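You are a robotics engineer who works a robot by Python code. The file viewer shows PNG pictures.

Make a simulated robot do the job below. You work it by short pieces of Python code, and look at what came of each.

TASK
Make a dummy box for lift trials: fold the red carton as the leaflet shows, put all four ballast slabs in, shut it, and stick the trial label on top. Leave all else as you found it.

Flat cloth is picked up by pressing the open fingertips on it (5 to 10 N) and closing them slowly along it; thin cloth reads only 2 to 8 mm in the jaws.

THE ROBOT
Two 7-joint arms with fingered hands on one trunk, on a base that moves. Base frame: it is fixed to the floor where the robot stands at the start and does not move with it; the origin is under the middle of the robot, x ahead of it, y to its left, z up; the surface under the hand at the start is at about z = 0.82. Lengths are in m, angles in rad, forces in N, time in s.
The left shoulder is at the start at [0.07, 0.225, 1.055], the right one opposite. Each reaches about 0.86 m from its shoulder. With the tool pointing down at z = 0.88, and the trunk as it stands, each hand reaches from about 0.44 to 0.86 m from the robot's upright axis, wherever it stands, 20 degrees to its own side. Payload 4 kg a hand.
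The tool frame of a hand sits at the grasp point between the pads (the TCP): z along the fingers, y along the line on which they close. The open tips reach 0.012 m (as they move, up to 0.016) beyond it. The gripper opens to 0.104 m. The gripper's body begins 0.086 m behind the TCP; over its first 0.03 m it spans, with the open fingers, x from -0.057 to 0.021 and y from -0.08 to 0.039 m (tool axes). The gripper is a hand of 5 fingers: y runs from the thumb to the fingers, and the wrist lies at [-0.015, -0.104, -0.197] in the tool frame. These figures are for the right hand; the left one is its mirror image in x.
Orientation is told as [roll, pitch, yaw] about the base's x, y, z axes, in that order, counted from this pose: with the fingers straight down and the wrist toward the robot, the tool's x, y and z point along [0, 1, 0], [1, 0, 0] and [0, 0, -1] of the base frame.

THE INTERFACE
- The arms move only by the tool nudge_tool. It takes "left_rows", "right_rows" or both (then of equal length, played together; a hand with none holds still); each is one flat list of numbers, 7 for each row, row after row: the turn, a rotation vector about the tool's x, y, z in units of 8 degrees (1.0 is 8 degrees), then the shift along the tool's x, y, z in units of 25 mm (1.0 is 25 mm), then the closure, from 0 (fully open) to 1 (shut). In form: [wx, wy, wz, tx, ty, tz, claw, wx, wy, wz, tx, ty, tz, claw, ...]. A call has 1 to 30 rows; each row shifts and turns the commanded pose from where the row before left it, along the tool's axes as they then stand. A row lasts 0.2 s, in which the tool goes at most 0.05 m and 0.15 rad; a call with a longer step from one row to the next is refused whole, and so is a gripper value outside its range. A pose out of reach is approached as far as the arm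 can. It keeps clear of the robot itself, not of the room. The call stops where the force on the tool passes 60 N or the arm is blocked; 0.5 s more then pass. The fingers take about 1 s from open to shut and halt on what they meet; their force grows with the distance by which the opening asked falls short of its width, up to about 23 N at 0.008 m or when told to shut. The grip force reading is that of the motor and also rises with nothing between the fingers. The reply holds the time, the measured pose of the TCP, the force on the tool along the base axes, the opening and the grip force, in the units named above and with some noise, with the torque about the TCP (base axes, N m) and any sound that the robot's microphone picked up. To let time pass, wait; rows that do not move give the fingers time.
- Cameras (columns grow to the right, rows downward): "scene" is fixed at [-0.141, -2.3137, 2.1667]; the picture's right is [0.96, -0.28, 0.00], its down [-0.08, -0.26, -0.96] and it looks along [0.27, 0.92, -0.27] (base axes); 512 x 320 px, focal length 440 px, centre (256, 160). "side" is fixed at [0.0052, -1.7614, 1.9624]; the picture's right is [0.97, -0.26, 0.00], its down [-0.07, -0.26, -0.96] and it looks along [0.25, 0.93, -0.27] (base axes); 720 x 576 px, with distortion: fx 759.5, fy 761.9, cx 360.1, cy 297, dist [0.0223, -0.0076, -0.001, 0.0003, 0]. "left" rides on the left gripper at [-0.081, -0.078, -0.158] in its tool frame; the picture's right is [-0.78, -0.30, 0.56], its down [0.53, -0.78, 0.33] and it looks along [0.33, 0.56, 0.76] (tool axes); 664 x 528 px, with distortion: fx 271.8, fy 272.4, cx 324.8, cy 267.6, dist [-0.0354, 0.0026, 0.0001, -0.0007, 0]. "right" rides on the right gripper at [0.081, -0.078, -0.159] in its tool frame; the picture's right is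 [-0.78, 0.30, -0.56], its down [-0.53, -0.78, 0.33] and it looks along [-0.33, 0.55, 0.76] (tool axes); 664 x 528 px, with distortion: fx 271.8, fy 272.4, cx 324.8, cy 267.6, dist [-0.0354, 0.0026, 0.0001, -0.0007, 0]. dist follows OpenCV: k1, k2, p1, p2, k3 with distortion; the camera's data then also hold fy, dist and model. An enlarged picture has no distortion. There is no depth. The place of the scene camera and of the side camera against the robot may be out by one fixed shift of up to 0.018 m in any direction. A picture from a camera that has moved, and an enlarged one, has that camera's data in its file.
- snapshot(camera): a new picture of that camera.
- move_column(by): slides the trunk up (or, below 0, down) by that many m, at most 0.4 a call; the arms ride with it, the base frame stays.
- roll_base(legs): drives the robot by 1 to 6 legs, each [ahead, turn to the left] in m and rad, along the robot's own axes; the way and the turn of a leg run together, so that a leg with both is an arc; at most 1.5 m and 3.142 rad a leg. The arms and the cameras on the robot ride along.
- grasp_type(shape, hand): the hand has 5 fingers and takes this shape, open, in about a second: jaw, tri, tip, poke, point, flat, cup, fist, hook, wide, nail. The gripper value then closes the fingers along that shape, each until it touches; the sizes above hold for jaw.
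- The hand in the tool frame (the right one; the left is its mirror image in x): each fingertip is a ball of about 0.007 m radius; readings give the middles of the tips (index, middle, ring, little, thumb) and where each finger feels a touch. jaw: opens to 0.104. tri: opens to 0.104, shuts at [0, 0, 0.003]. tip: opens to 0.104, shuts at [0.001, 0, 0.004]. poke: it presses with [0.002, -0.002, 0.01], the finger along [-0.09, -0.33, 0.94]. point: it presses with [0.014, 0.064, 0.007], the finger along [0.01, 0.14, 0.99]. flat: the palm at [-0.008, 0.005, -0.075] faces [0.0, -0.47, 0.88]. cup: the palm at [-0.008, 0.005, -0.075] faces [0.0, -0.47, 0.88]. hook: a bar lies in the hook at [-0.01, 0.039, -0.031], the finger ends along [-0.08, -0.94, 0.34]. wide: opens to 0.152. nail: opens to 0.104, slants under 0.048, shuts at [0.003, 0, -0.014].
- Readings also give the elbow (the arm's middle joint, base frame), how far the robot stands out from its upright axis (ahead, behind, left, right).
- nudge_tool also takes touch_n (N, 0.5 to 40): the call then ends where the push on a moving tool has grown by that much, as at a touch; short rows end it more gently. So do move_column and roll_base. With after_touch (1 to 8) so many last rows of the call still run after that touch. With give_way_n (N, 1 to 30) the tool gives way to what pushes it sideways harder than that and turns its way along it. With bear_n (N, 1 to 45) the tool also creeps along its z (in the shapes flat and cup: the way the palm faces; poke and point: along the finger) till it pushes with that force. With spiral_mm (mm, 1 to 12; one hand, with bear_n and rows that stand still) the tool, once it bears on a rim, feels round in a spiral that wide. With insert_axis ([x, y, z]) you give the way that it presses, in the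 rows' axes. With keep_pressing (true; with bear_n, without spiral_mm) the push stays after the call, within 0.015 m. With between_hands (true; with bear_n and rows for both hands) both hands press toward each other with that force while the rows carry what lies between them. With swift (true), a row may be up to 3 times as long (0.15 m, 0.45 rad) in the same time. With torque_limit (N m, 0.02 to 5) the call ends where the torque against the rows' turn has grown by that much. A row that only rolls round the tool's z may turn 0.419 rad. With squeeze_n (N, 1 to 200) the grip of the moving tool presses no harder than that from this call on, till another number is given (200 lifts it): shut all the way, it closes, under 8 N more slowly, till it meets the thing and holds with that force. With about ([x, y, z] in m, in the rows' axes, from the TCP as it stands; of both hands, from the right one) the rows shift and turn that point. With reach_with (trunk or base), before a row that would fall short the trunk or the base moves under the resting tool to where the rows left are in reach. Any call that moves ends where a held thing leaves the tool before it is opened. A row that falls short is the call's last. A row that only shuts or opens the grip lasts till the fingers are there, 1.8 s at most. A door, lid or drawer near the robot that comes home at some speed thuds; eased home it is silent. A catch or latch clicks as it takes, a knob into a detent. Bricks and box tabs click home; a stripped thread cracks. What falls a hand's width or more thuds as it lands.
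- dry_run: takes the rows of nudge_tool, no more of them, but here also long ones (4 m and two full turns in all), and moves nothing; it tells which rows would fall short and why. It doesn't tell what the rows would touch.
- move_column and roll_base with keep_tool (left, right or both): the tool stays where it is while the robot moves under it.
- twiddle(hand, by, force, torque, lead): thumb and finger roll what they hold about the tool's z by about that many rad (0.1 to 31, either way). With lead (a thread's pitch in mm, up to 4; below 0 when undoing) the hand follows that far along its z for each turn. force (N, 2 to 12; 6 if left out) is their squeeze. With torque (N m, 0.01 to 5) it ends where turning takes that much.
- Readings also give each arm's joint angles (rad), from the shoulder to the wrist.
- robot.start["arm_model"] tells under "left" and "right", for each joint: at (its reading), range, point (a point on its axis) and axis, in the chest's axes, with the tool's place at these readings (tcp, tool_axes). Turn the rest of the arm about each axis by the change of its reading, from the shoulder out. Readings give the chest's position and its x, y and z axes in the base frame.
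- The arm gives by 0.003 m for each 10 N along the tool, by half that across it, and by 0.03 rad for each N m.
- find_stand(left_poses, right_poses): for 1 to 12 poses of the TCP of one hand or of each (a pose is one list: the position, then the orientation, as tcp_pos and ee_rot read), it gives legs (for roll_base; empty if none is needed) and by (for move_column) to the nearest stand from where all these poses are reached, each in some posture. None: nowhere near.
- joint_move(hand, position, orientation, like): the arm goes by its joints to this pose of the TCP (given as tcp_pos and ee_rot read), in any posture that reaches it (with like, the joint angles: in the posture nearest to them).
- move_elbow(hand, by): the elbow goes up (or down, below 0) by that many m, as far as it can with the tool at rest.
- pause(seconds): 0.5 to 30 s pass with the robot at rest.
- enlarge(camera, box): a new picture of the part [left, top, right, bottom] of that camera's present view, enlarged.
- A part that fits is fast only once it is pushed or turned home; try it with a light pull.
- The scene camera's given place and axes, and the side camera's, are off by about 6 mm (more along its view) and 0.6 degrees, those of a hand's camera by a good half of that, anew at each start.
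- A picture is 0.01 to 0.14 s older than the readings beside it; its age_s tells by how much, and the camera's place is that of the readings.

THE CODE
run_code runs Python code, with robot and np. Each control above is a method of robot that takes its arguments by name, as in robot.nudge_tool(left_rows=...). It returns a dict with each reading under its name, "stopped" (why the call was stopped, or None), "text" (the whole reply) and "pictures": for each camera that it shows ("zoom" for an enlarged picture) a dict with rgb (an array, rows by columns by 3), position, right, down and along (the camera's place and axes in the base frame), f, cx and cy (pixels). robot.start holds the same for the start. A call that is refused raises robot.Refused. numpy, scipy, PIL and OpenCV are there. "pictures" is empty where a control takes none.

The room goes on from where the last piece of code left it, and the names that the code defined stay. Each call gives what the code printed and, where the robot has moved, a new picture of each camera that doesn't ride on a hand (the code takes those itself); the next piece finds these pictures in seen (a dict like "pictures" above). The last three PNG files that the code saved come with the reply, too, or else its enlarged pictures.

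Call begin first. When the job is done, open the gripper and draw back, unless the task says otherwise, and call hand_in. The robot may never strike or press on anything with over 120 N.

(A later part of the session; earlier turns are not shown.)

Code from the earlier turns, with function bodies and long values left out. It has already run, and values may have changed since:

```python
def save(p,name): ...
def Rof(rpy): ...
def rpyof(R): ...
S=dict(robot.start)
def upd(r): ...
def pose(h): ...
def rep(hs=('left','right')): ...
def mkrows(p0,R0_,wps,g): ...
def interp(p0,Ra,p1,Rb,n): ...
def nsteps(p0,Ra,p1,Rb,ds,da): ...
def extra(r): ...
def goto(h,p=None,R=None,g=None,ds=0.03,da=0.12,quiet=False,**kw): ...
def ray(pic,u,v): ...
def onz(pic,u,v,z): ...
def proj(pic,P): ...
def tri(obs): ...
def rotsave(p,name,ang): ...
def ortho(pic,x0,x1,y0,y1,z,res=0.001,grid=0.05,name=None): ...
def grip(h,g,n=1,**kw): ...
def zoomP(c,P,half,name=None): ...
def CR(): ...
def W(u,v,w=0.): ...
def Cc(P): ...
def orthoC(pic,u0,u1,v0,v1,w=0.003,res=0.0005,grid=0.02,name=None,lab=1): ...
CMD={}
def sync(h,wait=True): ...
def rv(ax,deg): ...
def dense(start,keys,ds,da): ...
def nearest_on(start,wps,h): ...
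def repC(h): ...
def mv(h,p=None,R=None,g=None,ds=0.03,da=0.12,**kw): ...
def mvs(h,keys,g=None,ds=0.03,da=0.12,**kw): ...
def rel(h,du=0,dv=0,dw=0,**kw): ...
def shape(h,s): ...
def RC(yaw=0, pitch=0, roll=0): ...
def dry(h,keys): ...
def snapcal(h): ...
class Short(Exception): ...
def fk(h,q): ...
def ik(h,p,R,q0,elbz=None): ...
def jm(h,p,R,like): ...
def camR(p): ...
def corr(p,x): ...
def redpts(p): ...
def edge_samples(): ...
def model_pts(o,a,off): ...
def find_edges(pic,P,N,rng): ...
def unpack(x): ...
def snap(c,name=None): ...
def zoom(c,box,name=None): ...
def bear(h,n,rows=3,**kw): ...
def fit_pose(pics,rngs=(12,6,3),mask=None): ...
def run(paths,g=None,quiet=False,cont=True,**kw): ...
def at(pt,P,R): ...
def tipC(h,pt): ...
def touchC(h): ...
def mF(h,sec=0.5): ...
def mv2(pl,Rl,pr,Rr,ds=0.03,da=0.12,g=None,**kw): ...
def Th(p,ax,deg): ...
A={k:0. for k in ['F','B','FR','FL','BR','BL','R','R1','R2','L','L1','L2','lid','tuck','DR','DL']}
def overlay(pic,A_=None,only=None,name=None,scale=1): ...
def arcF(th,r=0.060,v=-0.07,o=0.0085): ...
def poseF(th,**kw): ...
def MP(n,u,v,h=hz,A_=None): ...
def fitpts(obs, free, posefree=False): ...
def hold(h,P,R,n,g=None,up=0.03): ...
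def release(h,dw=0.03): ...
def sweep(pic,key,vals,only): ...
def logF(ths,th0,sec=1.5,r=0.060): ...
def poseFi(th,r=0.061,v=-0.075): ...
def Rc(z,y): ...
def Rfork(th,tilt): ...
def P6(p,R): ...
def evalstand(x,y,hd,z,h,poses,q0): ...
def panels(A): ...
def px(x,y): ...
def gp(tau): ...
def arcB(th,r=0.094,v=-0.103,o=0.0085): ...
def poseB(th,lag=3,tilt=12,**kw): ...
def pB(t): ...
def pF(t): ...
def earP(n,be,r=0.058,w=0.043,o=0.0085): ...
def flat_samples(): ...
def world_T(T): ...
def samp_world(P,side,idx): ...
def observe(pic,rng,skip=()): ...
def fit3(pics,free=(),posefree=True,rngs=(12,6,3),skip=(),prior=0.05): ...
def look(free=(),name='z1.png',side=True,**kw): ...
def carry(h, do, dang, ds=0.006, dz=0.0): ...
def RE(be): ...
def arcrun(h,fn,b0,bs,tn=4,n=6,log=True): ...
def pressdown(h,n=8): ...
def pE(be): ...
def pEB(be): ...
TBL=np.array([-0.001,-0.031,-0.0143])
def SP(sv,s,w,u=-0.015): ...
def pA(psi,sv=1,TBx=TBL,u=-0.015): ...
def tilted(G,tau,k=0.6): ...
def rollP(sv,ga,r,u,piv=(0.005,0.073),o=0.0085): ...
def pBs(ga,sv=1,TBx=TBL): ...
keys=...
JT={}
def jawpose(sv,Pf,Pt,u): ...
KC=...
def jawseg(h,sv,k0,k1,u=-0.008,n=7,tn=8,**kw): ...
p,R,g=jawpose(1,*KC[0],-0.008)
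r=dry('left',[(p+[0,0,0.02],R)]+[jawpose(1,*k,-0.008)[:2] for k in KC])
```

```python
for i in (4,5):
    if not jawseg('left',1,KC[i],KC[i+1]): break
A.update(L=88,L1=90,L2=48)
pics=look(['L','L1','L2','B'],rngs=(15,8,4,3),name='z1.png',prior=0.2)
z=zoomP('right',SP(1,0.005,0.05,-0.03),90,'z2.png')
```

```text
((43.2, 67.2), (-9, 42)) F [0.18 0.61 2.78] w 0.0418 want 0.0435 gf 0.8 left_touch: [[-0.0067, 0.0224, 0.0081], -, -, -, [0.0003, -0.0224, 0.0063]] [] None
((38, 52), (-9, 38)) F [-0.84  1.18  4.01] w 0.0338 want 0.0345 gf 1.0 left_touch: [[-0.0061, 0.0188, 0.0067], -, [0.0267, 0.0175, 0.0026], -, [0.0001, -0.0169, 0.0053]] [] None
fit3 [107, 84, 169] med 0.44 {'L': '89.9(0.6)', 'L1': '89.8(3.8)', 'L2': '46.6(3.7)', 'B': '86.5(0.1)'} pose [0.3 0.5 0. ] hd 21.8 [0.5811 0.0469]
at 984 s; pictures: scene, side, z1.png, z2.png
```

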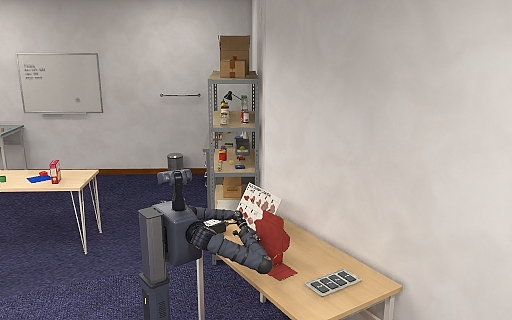

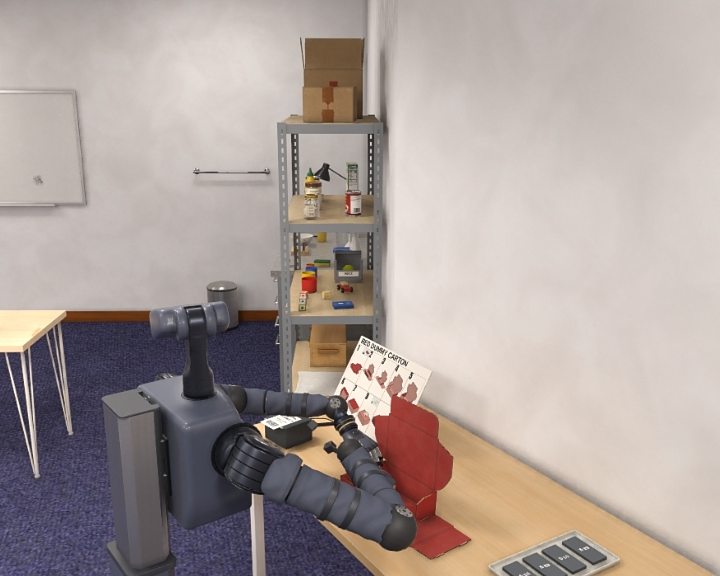

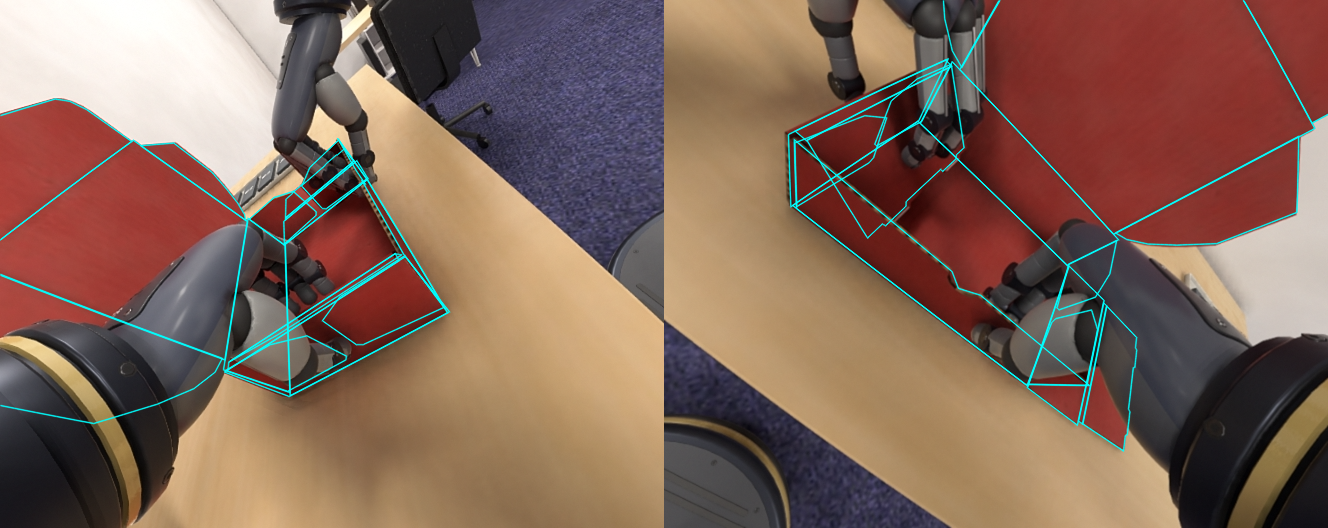

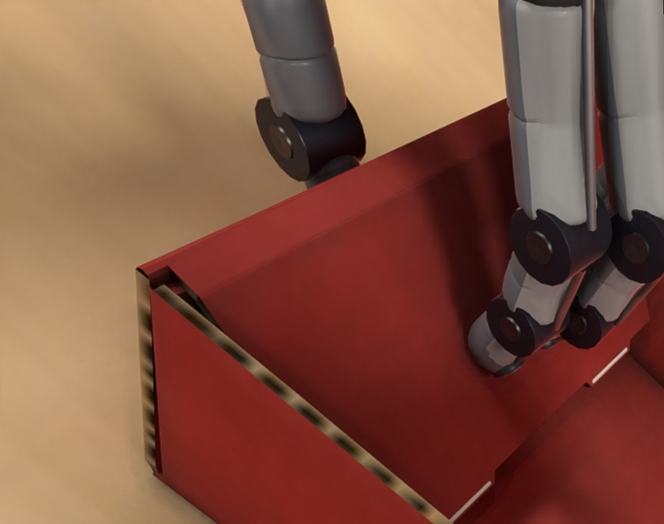

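```python
for i in (6,7):
    ok=jawseg('left',1,KC[i],KC[i+1]); 
    if not ok: break
A.update(L=90,L1=90,L2=88)
pics=look(['L','B'],rngs=(8,4,3),name='z1.png',prior=0.2)
z=zoomP('right',SP(1,0.005,0.03,-0.0),90,'z2.png')
```

```text
((26.8, 40.6), (-9, 36)) F [-0.12  1.26  3.76] w 0.0208 want 0.0216 gf 2.8 left_touch: [[-0.0056, 0.0125, 0.0047], [0.0104, 0.0116, 0.0056], -, -, [0.0001, -0.0099, 0.0038]] [] None
((15, 35.5), (-8.7, 35.5)) F [-0.58 -6.26  4.59] w 0.0199 want 0.0092 gf 11.6 left_touch: [[-0.0045, 0.0132, 0.0052], [0.0114, 0.0118, 0.0053], [0.0286, 0.0109, 0.0019], -, [0.0, -0.0091, 0.0021]] [] None
fit3 [92, 81, 162] med 0.57 {'L': '89.5(0.6)', 'B': '86.2(0.1)'} pose [-0.2 -0.1 -0.1] hd 21.8 [0.581  0.0468]
at 989 s; pictures: scene, side, z1.png, z2.png
```

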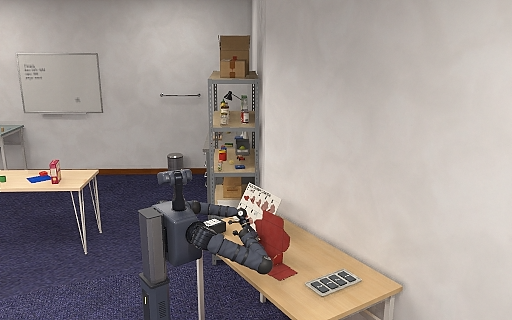

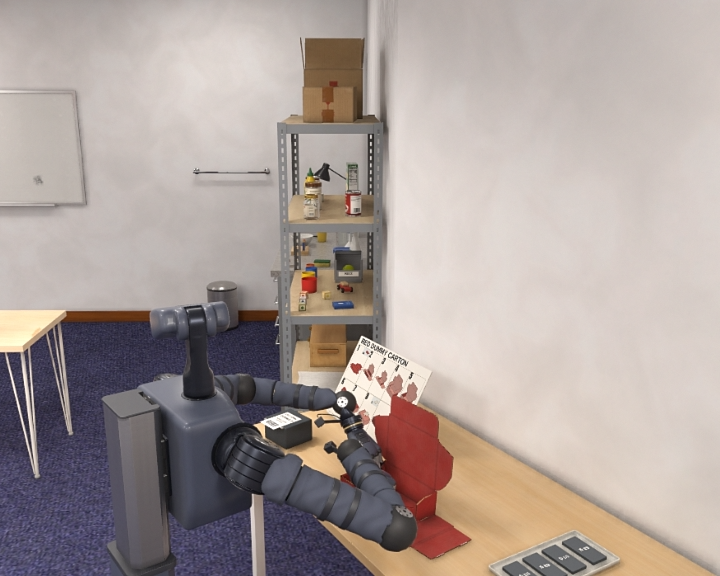

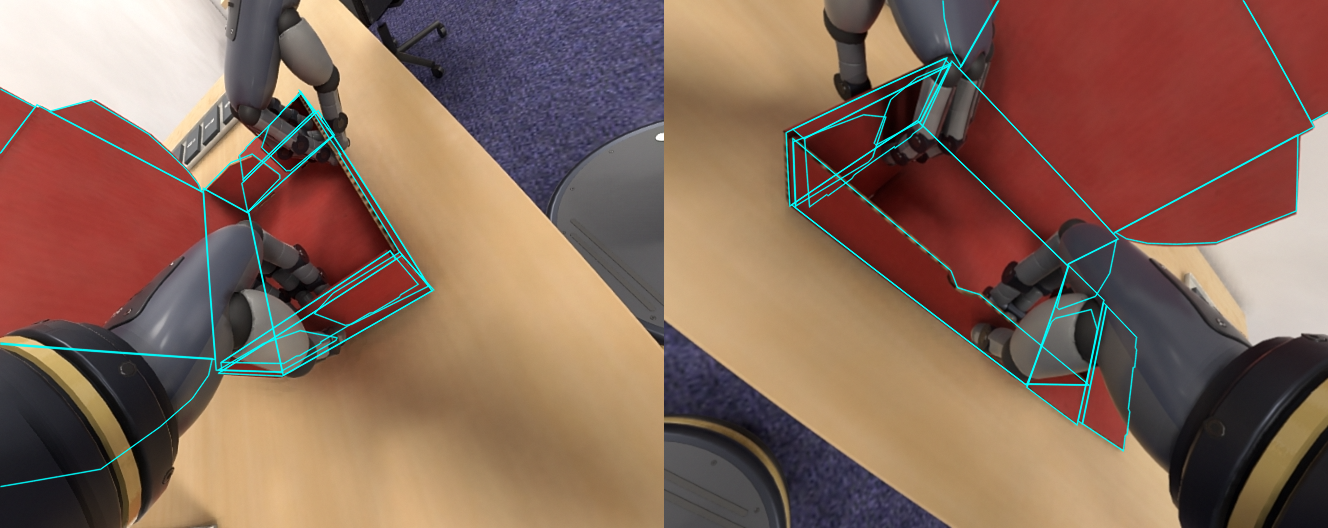

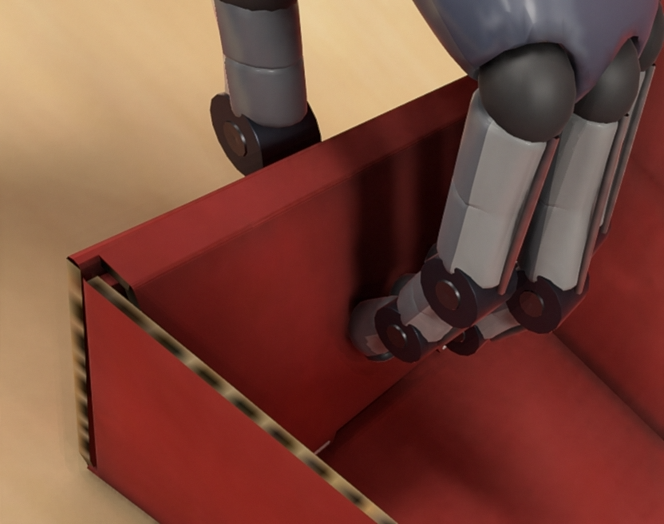

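```python
K1=((25,36),(-8.7,35.5)); K2=((28.5,23),(-8.7,30)); K3=((14.5,27),(-8.5,21))
ok=jawseg('left',1,KC[8],K1,n=4,squeeze_n=6,tn=12)
ok=jawseg('left',1,K1,K2,n=6,tn=10)
mid=tuple(tuple((np.array(a)+np.array(b))/2) for a,b in zip(K2,K3))
ok=jawseg('left',1,K2,mid,n=6,tn=10,squeeze_n=23)
z=zoomP('right',SP(1,0.005,0.03,-0.0),90,'z2.png')
ok=jawseg('left',1,mid,K3,n=6,tn=10)
z=zoomP('right',SP(1,0.005,0.03,-0.0),90,'z3.png'); print(S['text'][-400:])
```

```text
((25, 36), (-8.7, 35.5)) F [-0.33 -0.36  2.29] w 0.0199 want 0.0192 gf 0.1 left_touch: [[-0.0055, 0.0126, 0.0063], [0.0107, 0.0117, 0.0053], [0.0272, 0.0105, 0.0019], -, [-0.0004, -0.0111, 0.0032]] [] None
((28.5, 23), (-8.7, 30)) F [-0.5  -0.4   5.58] w 0.0232 want 0.0234 gf 0.1 left_touch: [[-0.0056, 0.0149, 0.0067], [0.0099, 0.0148, 0.0067], -, -, [-0.0004, -0.0127, 0.0018]] [] None
((np.float64(21.5), np.float64(25.0)), (np.float64(-8.6), np.float64(25.5))) F [-0.58 -0.13  6.  ] w 0.0198 want 0.0156 gf 15.6 left_touch: [[-0.0054, 0.0133, 0.005], [0.0107, 0.0122, 0.0054], [0.0273, 0.0115, 0.0012], -, [0.0003, -0.0092, 0.002]] [] None
((14.5, 27), (-8.5, 21)) F [0.47 2.07 4.64] w 0.0158 want 0.0093 gf 18.9 left_touch: [[-0.0046, 0.0076, 0.0027], [0.0107, 0.0065, 0.0017], [0.0268, 0.0077, -0.0021], [0.0419, 0.0111, -0.0125], [-0.0001, -0.0021, 0.0019]] [] None
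, [-0.001, -0.0042, 0.002]]
right_joint angles: [1.002, 0.672, -1.309, 2.073, 0.557, -1.424, 1.18]
right_elbow: [0.4611, -0.3864, 1.036]
trunk travel left (down, up): [-0.673, 0.267]
robot x, y, heading: [0.0342, -0.1069, 0.368]
stands out: [0.623, 0.27, 0.471, 0.485]
chest position: [0.0322, -0.1073, 1.1789]
chest axes: [[0.9335, 0.3586, 0.0008], [-0.3586, 0.9335, -0.0005], [-0.001, 0.0001, 1.0]]
at 998 s; pictures: scene, side, z2.png, z3.png
```

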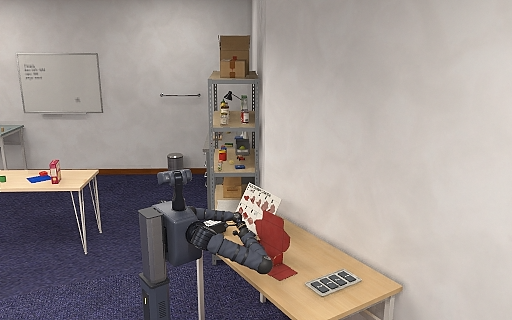

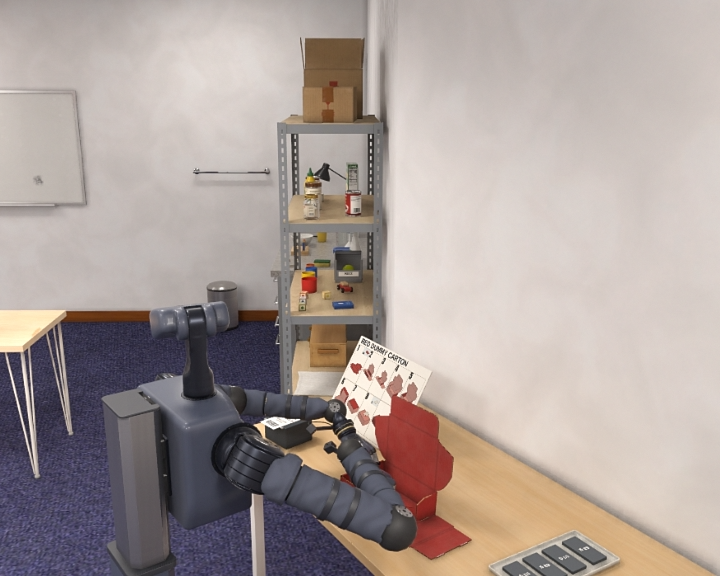

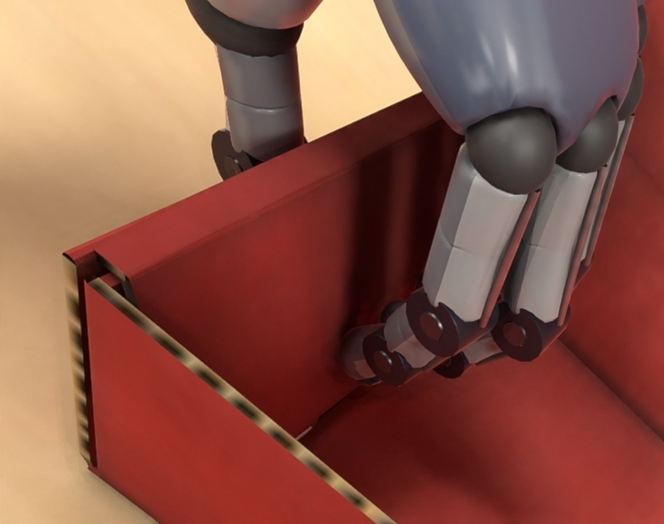

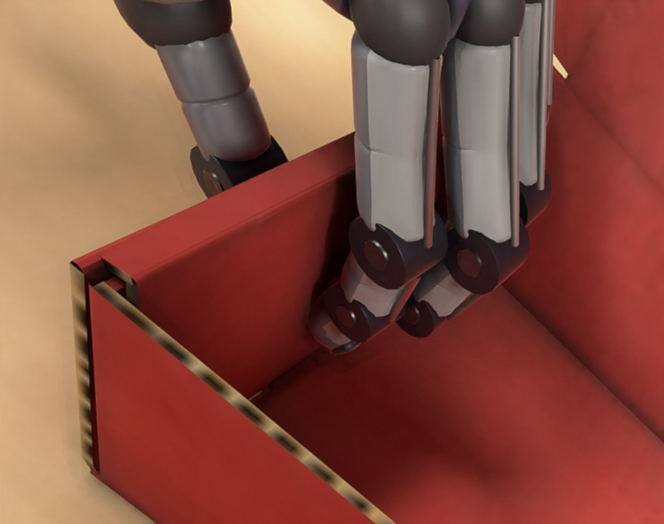

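```python
pics=look(['L','L1','L2'],rngs=(8,4,3),name='z1.png',prior=0.2)
z=zoomP('right',SP(1,0.008,0.005,-0.0),45,'z2.png'); overlay(z,name='z3.png',only=['base','L2','L']);
print(S['left_fingertips'],S['left_width'],S['left_grip_force']); print([k for k in S.keys()])
```

```text
fit3 [87, 80, 168] med 0.40 {'L': '80.4(3.9)', 'L1': '91.4(4.1)', 'L2': '89.4(3.9)'} pose [-0.2 -2.   0. ] hd 21.8 [0.5816 0.0449]
[[-0.006, 0.0111, 0.003], [0.0109, 0.0128, 0.0023], [0.027, 0.013, -0.0001], [0.0423, 0.0154, -0.0116], [0.0007, -0.0068, 0.0001]] 0.0159 20.1
['stopped', 'text', 'time', 'left_tcp_pos', 'left_ee_rot', 'left_force', 'left_ft_torque', 'left_width', 'left_grip_force', 'left_shape', 'left_fingertips', 'left_joint angles', 'left_elbow', 'right_tcp_pos', 'right_ee_rot', 'right_force', 'right_ft_torque', 'right_width', 'right_grip_force', 'right_shape', 'right_fingertips', 'right_joint angles', 'right_elbow', 'trunk travel left (down, up)', 'robot x, y, heading', 'stands out', 'chest position', 'chest axes', 'pictures', 'arm_model', "left joints allow a turn about the tool's z of", "right joints allow a turn about the tool's z of", 'left_mean force', 'right_mean force', 'right_touch', 'stopped in row 22 (right hand)', 'stopped in row 14 (right hand)', 'stopped in row 12 (right hand)', 'stopped in row 13 (right hand)', 'right hand out of reach, approached as far as the arm can', 'left_touch', 'stopped in row 8 (left hand)', 'left_still pressing with', 'stopped in row 2 (left hand)', 'stopped in row 10 (left hand)', 'stopped in row 9 (left hand)', 'stopped in row 10 (right hand)', 'stopped in row 18 (left hand)', 'stopped in row 8 (right hand)', 'stopped in row 12 (left hand)', 'stopped in row 6 (left hand)', 'stopped in row 14 (left hand)', 'stopped in row 3 (left hand)',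 'stopped in row 11 (left hand)', 'stopped in row 4 (left hand)', 'left hand out of reach, approached as far as the arm can', 'stopped in row 4 (right hand)']
at 998 s; pictures: scene, side, z1.png, z2.png, z3.png
```

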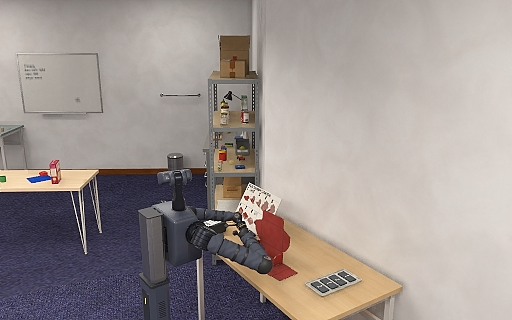

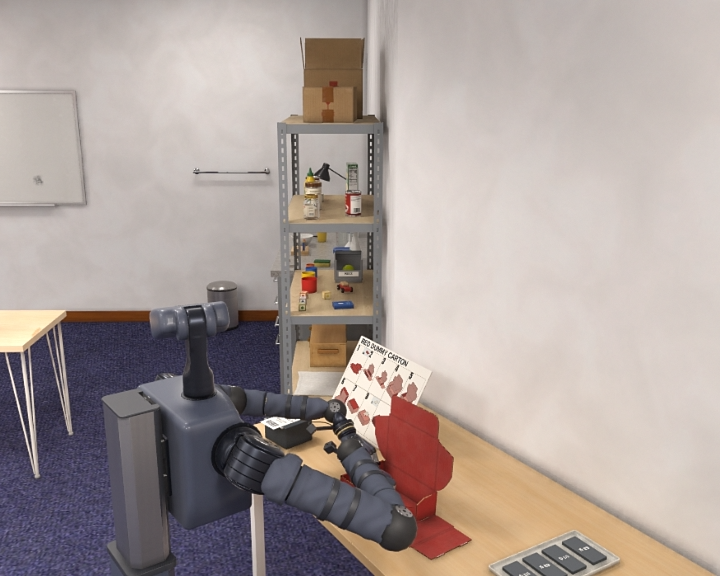

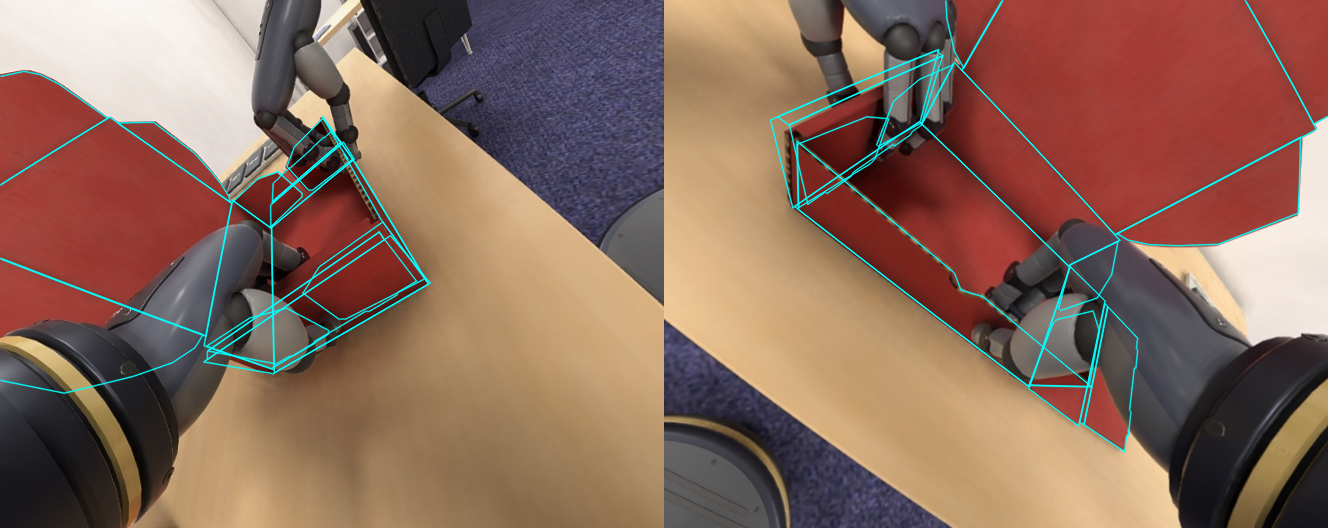

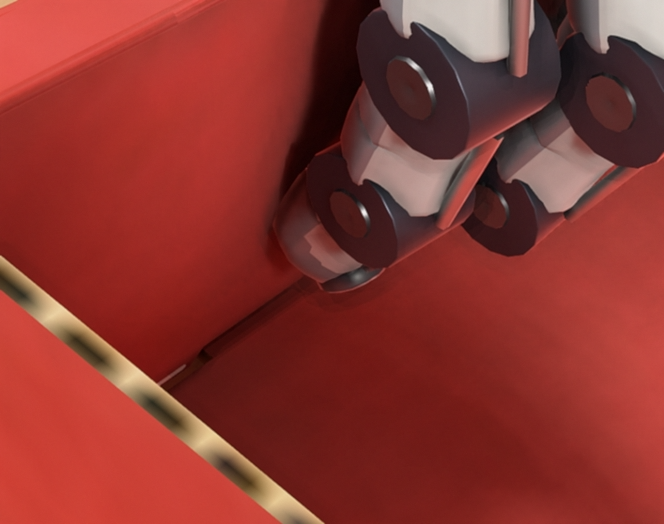

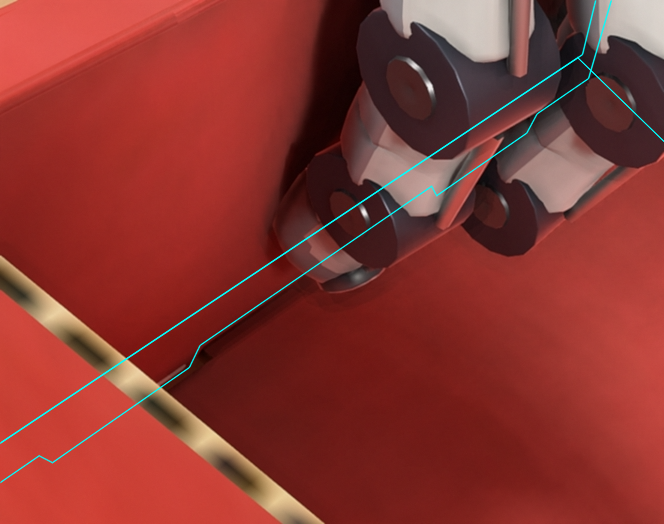

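```python
A.update(L=89,L1=90,L2=90)
def jawseg(h,sv,k0,k1,u=-0.008,n=7,tn=8,**kw):
    wps=[];gs=[]
    for t in np.linspace(0,1,n+1)[1:]:
        p,R,g=jawpose(sv,np.array(k0[0])*(1-t)+np.array(k1[0])*t,np.array(k0[1])*(1-t)+np.array(k1[1])*t,u); wps.append((p,R)); gs.append(g)
    r=run({h:wps},g={h:gs},touch_n=tn,quiet=True,cont=True,**kw); ex=[e for e in extra(r).split(' | ') if 'touch:' not in e and 'joints allow' not in e]
    F=mF(h,0.5); ex+=[e for e in extra(S).split(' | ') if 'touch:' not in e and 'joints allow' not in e and 'mean force' not in e] if False else [l for l in S['text'].split('\n') if 'sound' in l or 'heard' in l or 'click' in l]
    print(np.round(k1,1).tolist(),'F',F,'w',S[h+'_width'],'want %.4f'%(0.104*(1-gs[-1])),'gf',S[h+'_grip_force'],touchC(h),ex)
    return not r['stopped']
K4=((13,22),(-7.5,23))
ok=jawseg('left',1,K3,K4,n=8,tn=10)
z=zoomP('right',SP(1,0.008,0.005,-0.0),45,'z2.png')
z=zoomP('right',SP(1,0.005,0.06,-0.06),45,'z3.png')
```

```text
[[13.0, 22.0], [-7.5, 23.0]] F [-0.63  4.48  6.67] w 0.014 want 0.0060 gf 22.0 left_touch: [[-0.0062, 0.0058, 0.0028], [0.01, 0.0047, 0.0022], [0.0271, 0.0048, -0.0015], -, [-0.0004, -0.0045, 0.0006]] ['heard: click, click']
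at 1001 s; pictures: scene, side, z2.png, z3.png
```

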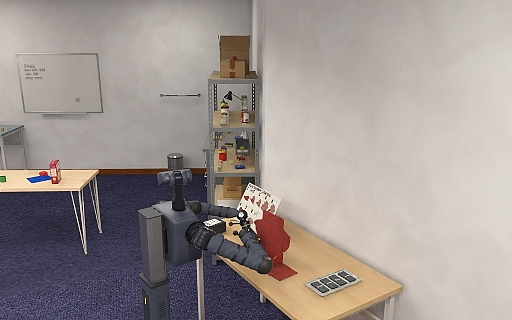

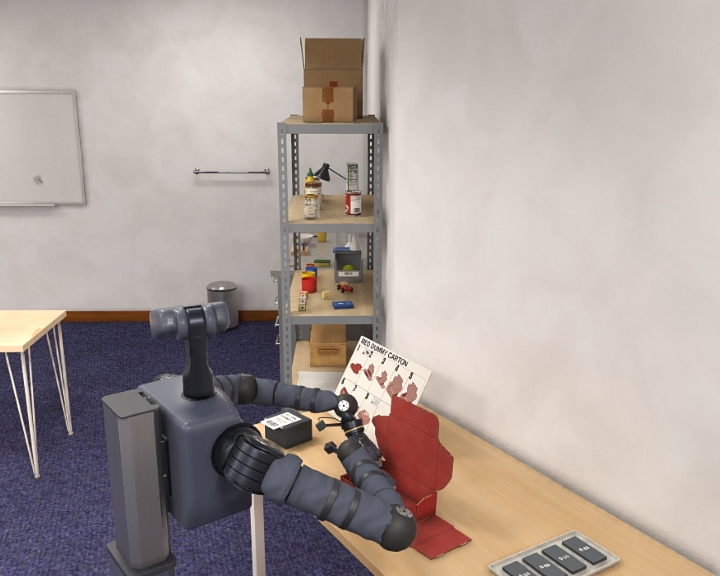

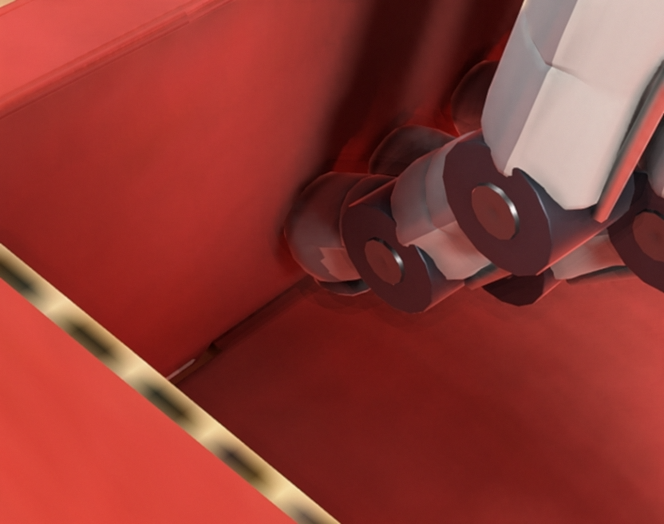

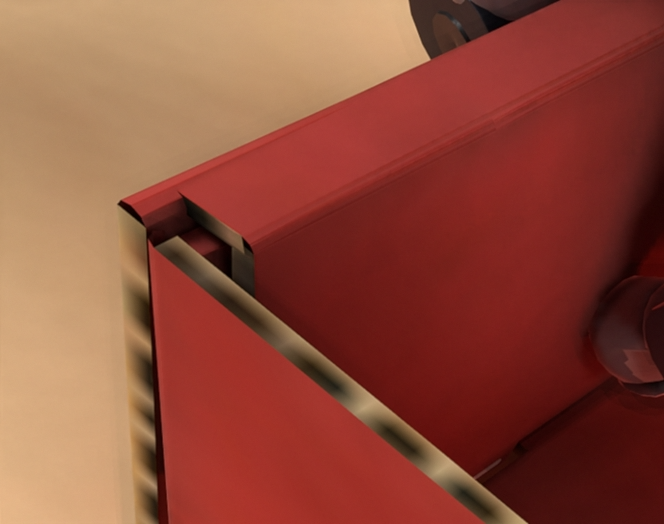

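```python
def heard(r): return [l for l in r['text'].split('\n') if 'heard' in l]
r=run({'left':[CMD['left']]*6},g={'left':list(np.linspace(0.9,0.5,6))},quiet=True); print(heard(r))
r=rel('left',dw=0.10,ds=0.01,quiet=True); sync('left'); print(heard(r))
rel('right',dw=0.003,quiet=True)
r=grip('right',0.55); print(heard(r)); rel('right',dw=0.09,ds=0.01,quiet=True); sync('right')
mv2(W(-0.06,0.10,0.15),RC(-20,0),W(-0.05,-0.17,0.15),RC(35,0),quiet=True)
pics=look(['L','B','F','FR','BR'],rngs=(8,4,3),name='z1.png',prior=0.2)
z=zoomP('right',SP(1,0.008,0.03,-0.0),70,'z2.png')
```

```text
['heard: click, click, click, click']
[]
[]
fit3 [230, 166, 197] med 0.88 {'L': '87.3(1.5)', 'B': '86.3(0.2)', 'F': '88.4(0.4)', 'FR': '85.5(0.6)', 'BR': '89.3(0.5)'} pose [ 1.5  3.5 -0.5] hd 21.3 [0.5817 0.0487]
at 1016 s; pictures: scene, side, z1.png, z2.png
```

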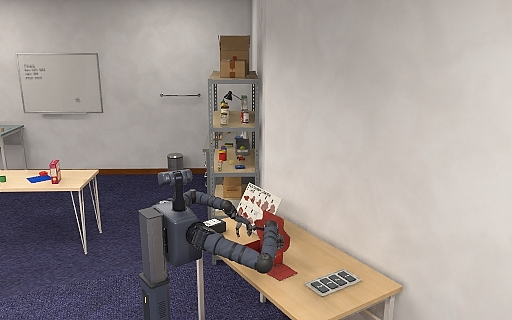

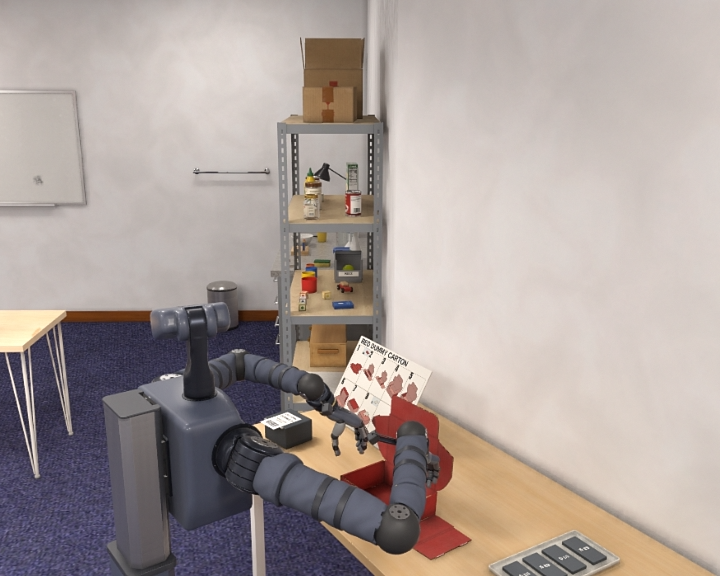

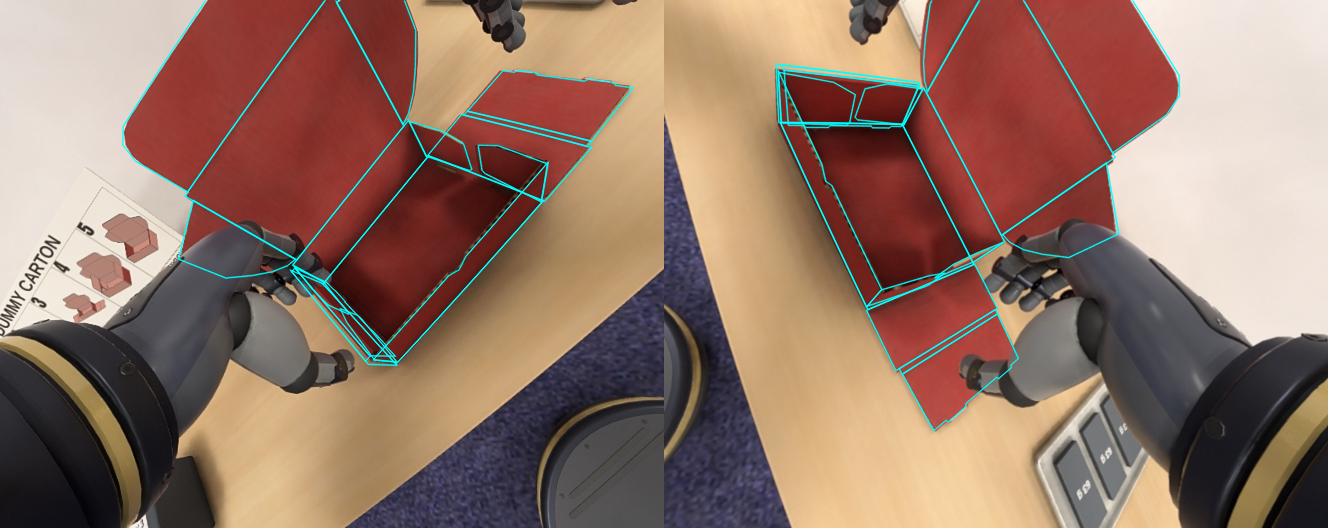

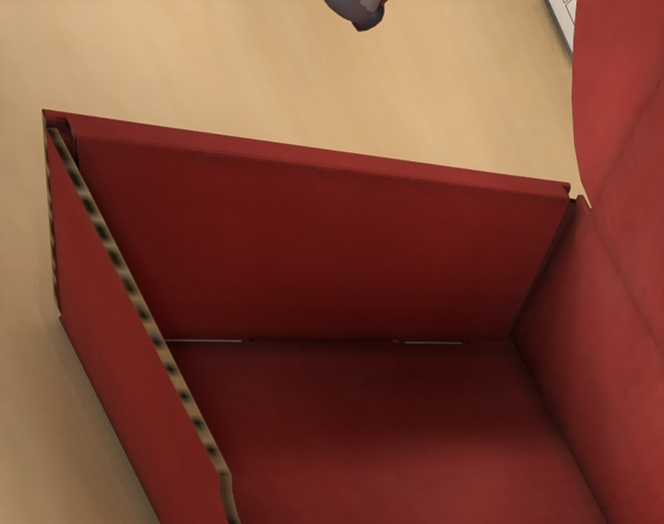

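```python
A['L']=89
u0=-0.0765-0.047*np.cos(np.radians(A['F']))
mv('left',W(u0,0.033,0.12),RC(-4,0),g=0.55,quiet=True); grip('left',0.55)
r=mv('left',W(u0,0.033,0.050),RC(-4,0),ds=0.008,touch_n=3); assert not r['stopped']
grip('left',1.0,squeeze_n=23); repC('left')
mv('right',W(-0.03,-0.24,0.15),RC(70,15),quiet=True)
shape('right','nail'); grip('right',0.55); grip('right',0.55); print(S['right_fingertips'])
pics=look(['F'],rngs=(12,6,3),name='z1.png',prior=0.2)
TBR=np.array([0.001,-0.031,-0.0143])
R=RC(90,30)
pre=at(TBR,SP(-1,-0.165,0.07),R),R
pAR=lambda t: pA(t,-1,TBR); pBR=lambda t: pBs(t,-1,TBR)
r=dry('right',[pre,(at(TBR,SP(-1,-0.165,0.022),R),R),(at(TBR,SP(-1,-0.130,0.022),R),R)]+[pAR(t) for t in (20,50,80)]+[pBR(t) for t in (105,145,185)])
print(Cc(np.array([0.735,-0.275,0.82])),Cc(np.array([1.02,-0.195,0.82])))
```

```text
left C [-77.6  33.9  51.3] err [0.2 0.9 1.3] aerr 0.4 F [-0.4 -0.5 -0.9] w 0.0468 gf 0.0
left C [-77.6  34.   51.2] err [0.2 1.  1.2] aerr 0.4 F [-0.3  0.   0.8] w 0.0 gf 22.3
[[0.0012, 0.0295, -0.0127], [-0.0092, -0.0023, -0.0478], [-0.0252, -0.0072, -0.0558], [-0.0363, -0.008, -0.0623], [0.0014, -0.0306, -0.014]]
fit3 [160, 180, 173] med 0.69 {'F': '89.9(0.2)'} pose [-1.6  2.7  2.6] hd 23.9 [0.5792 0.0506]
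every row is in reach
right fingertips at the last pose, as now bent (base frame): [[0.583, 0.049, 0.886], [0.603, 0.027, 0.926], [0.619, 0.031, 0.934], [0.629, 0.036, 0.94], [0.607, -0.006, 0.896]]
[ 0.0105 -0.3608  0.    ] [ 0.3035 -0.4031  0.    ]
at 1029 s; pictures: scene, side, z1.png
```

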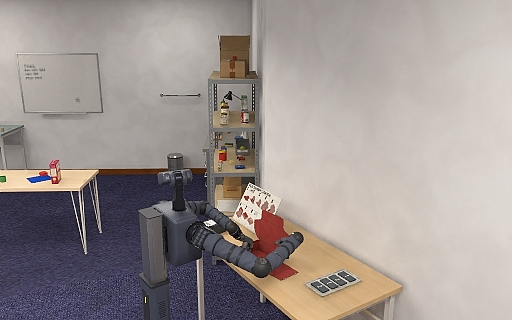

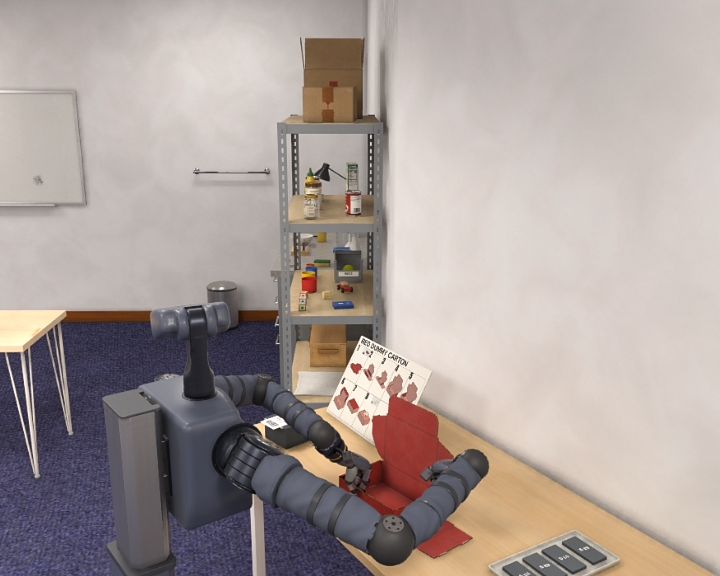

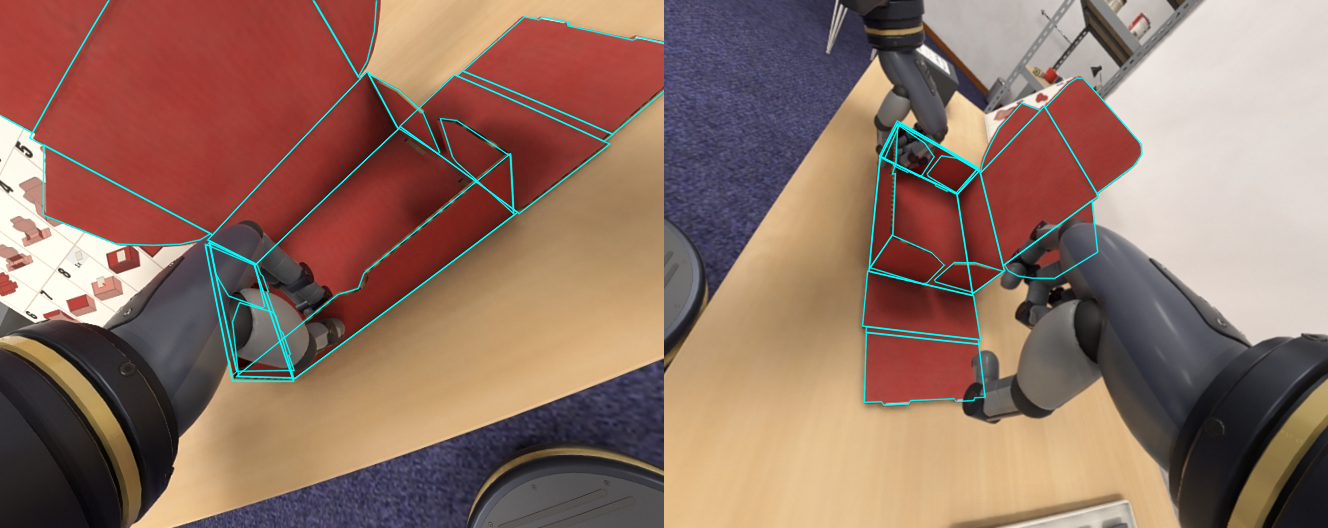

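```python
mv('right',*pre,quiet=True)
G0=CMD['left']
mvs('left',[tilted(G0,t) for t in (0,6,12,17,22)],ds=0.005,da=0.03,cont=False,quiet=True)
A['tilt']=21
pics=look(['tilt','R','roll'],rngs=(20,12,6,3),name='z2.png')
h=MP('R2',-21,-250,0); print('flap underside',h); assert 0.031<h[2]<0.042
R=RC(90,30); hz_=h[2]-0.0128
r=mvs('right',[(at(TBR,SP(-1,-0.165,hz_),R),R),(at(TBR,SP(-1,-0.130,hz_),R),R)],ds=0.005,touch_n=2.5); assert not r['stopped']
mvs('left',[tilted(G0,t) for t in (17,12,6,2)],ds=0.005,da=0.03,cont=False,quiet=True)
mv('left',*G0,ds=0.002,cont=False,quiet=True)
bear('left',10,rows=6)
A['tilt']=0;A['roll']=0;A['R']=8;A['R1']=4;A['R2']=4
pics=look(['tilt','R','R1','F'],rngs=(20,12,6,3)); print(touchC('right'),mF('right'))
```

```text
fit3 [165, 172, 168] med 0.54 {'tilt': '21.5(0.1)', 'R': '0.3(0.2)', 'roll': '0.1(0.1)'} pose [3.2 1.9 2.3] hd 26.2 [0.5814 0.0536]
flap underside [-0.0142 -0.25    0.0358]
right C [ -14.9 -211.5   26.9] err [-0.9  0.5  0.8] aerr 0.4 F [ 0.8 -0.3  0.3] w 0.0469 gf 0.1
    left_touch: [[-0.0069, -0.0007, 0.0029], [0.0102, -0.0028, 0.0024], [0.0265, -0.0055, -0.0013], -, [0.0003, -0.0045, 0.0028]]
left C [-76.6  35.3  49. ] err [0.1 0.4 3. ] aerr 0.3 F [-0.5 -0.2  9.2] w 0.0 gf 22.9
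    left_mean force: [0.37, -0.86, 8.11] | left_touch: [[-0.0081, -0.0008, 0.0037], [0.0111, -0.0035, 0.0024], [0.0268, -0.0062, -0.0009], -, [0.0, -0.0054, 0.0021]] | right_mean force: [0.49, 0.15, -0.86] | right_touch: [-, -, -, -, [0.0004, -0.0261, -0.0186]] | left joints allow a turn about the tool's z of: [4.014, -1.745]
fit3 [141, 199, 113] med 0.86 {'tilt': '-0.3(0.2)', 'R': '14.4(0.7)', 'R1': '-2.1(1.3)', 'F': '92.7(0.2)'} pose [-2.8 -2.1  0. ] hd 26.2 [0.5798 0.0505]
right_touch: [-, -, -, -, [0.0001, -0.0258, -0.0187]] [-0.73 -0.71 -0.61]
at 1044 s; pictures: scene, side, z2.png, z1.png
```

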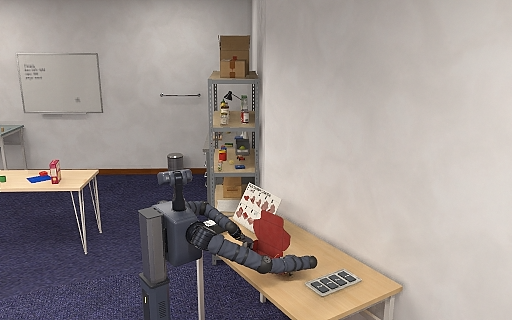

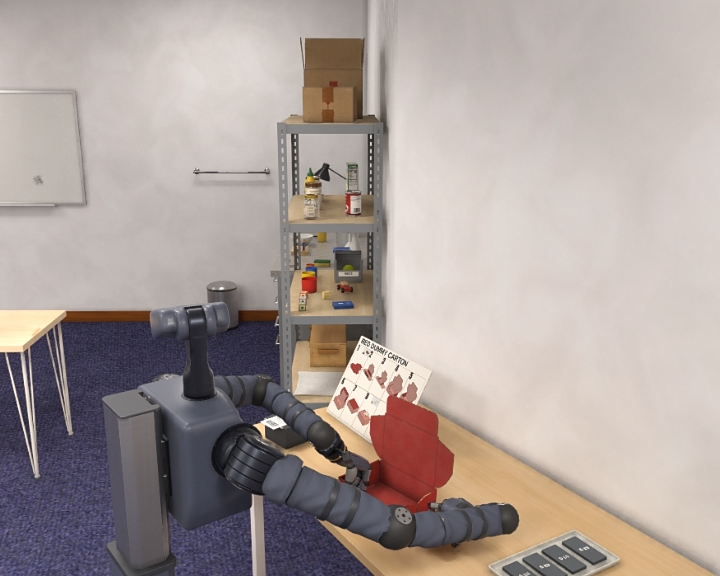

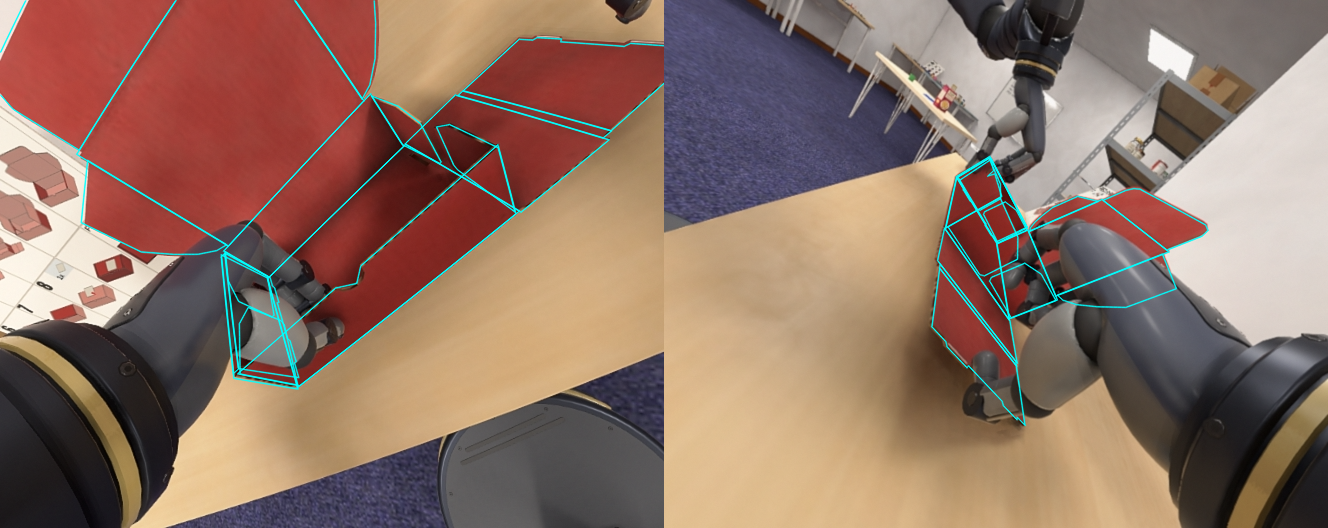

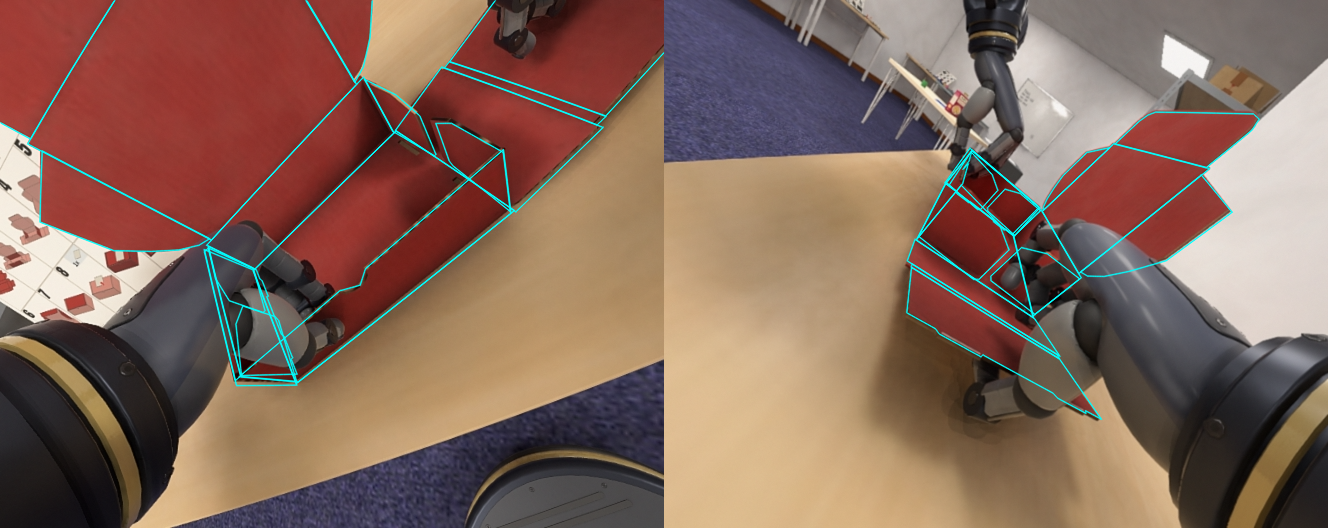

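```python
rel('left',du=-0.0035,ds=0.001,cont=False,quiet=True)
ok=arcrun('right',pAR,16,[30,50,70,88],tn=4)
A.update(R=81,R1=8,R2=6,F=89,tilt=0,FR=89)
pics=look(['R','R1','F','tilt','roll'],rngs=(20,12,6,3),name='z1.png',prior=0.2)
```

```text
30 [-0.43 -0.46 -0.83] right_touch: [-, -, -, -, [0.0005, -0.0251, -0.0183]] None
50 [ 0.01 -1.03  0.03] right_touch: [-, -, -, -, [0.0008, -0.0253, -0.0162]] None
70 [-0.24 -1.01 -0.85] right_touch: [-, -, -, -, [0.0, -0.025, -0.0145]] None
88 [-0.03 -0.89 -0.25] right_touch: [-, -, -, -, [0.0016, -0.025, -0.0138]] None
fit3 [136, 85, 86] med 0.86 {'R': '82.9(0.3)', 'R1': '6.6(0.7)', 'F': '92.5(0.2)', 'tilt': '-1.3(0.2)', 'roll': '0.5(0.1)'} pose [-1.9  1.4 -0.2] hd 26.0 [0.5775 0.0509]
at 1061 s; pictures: scene, side, z1.png
```

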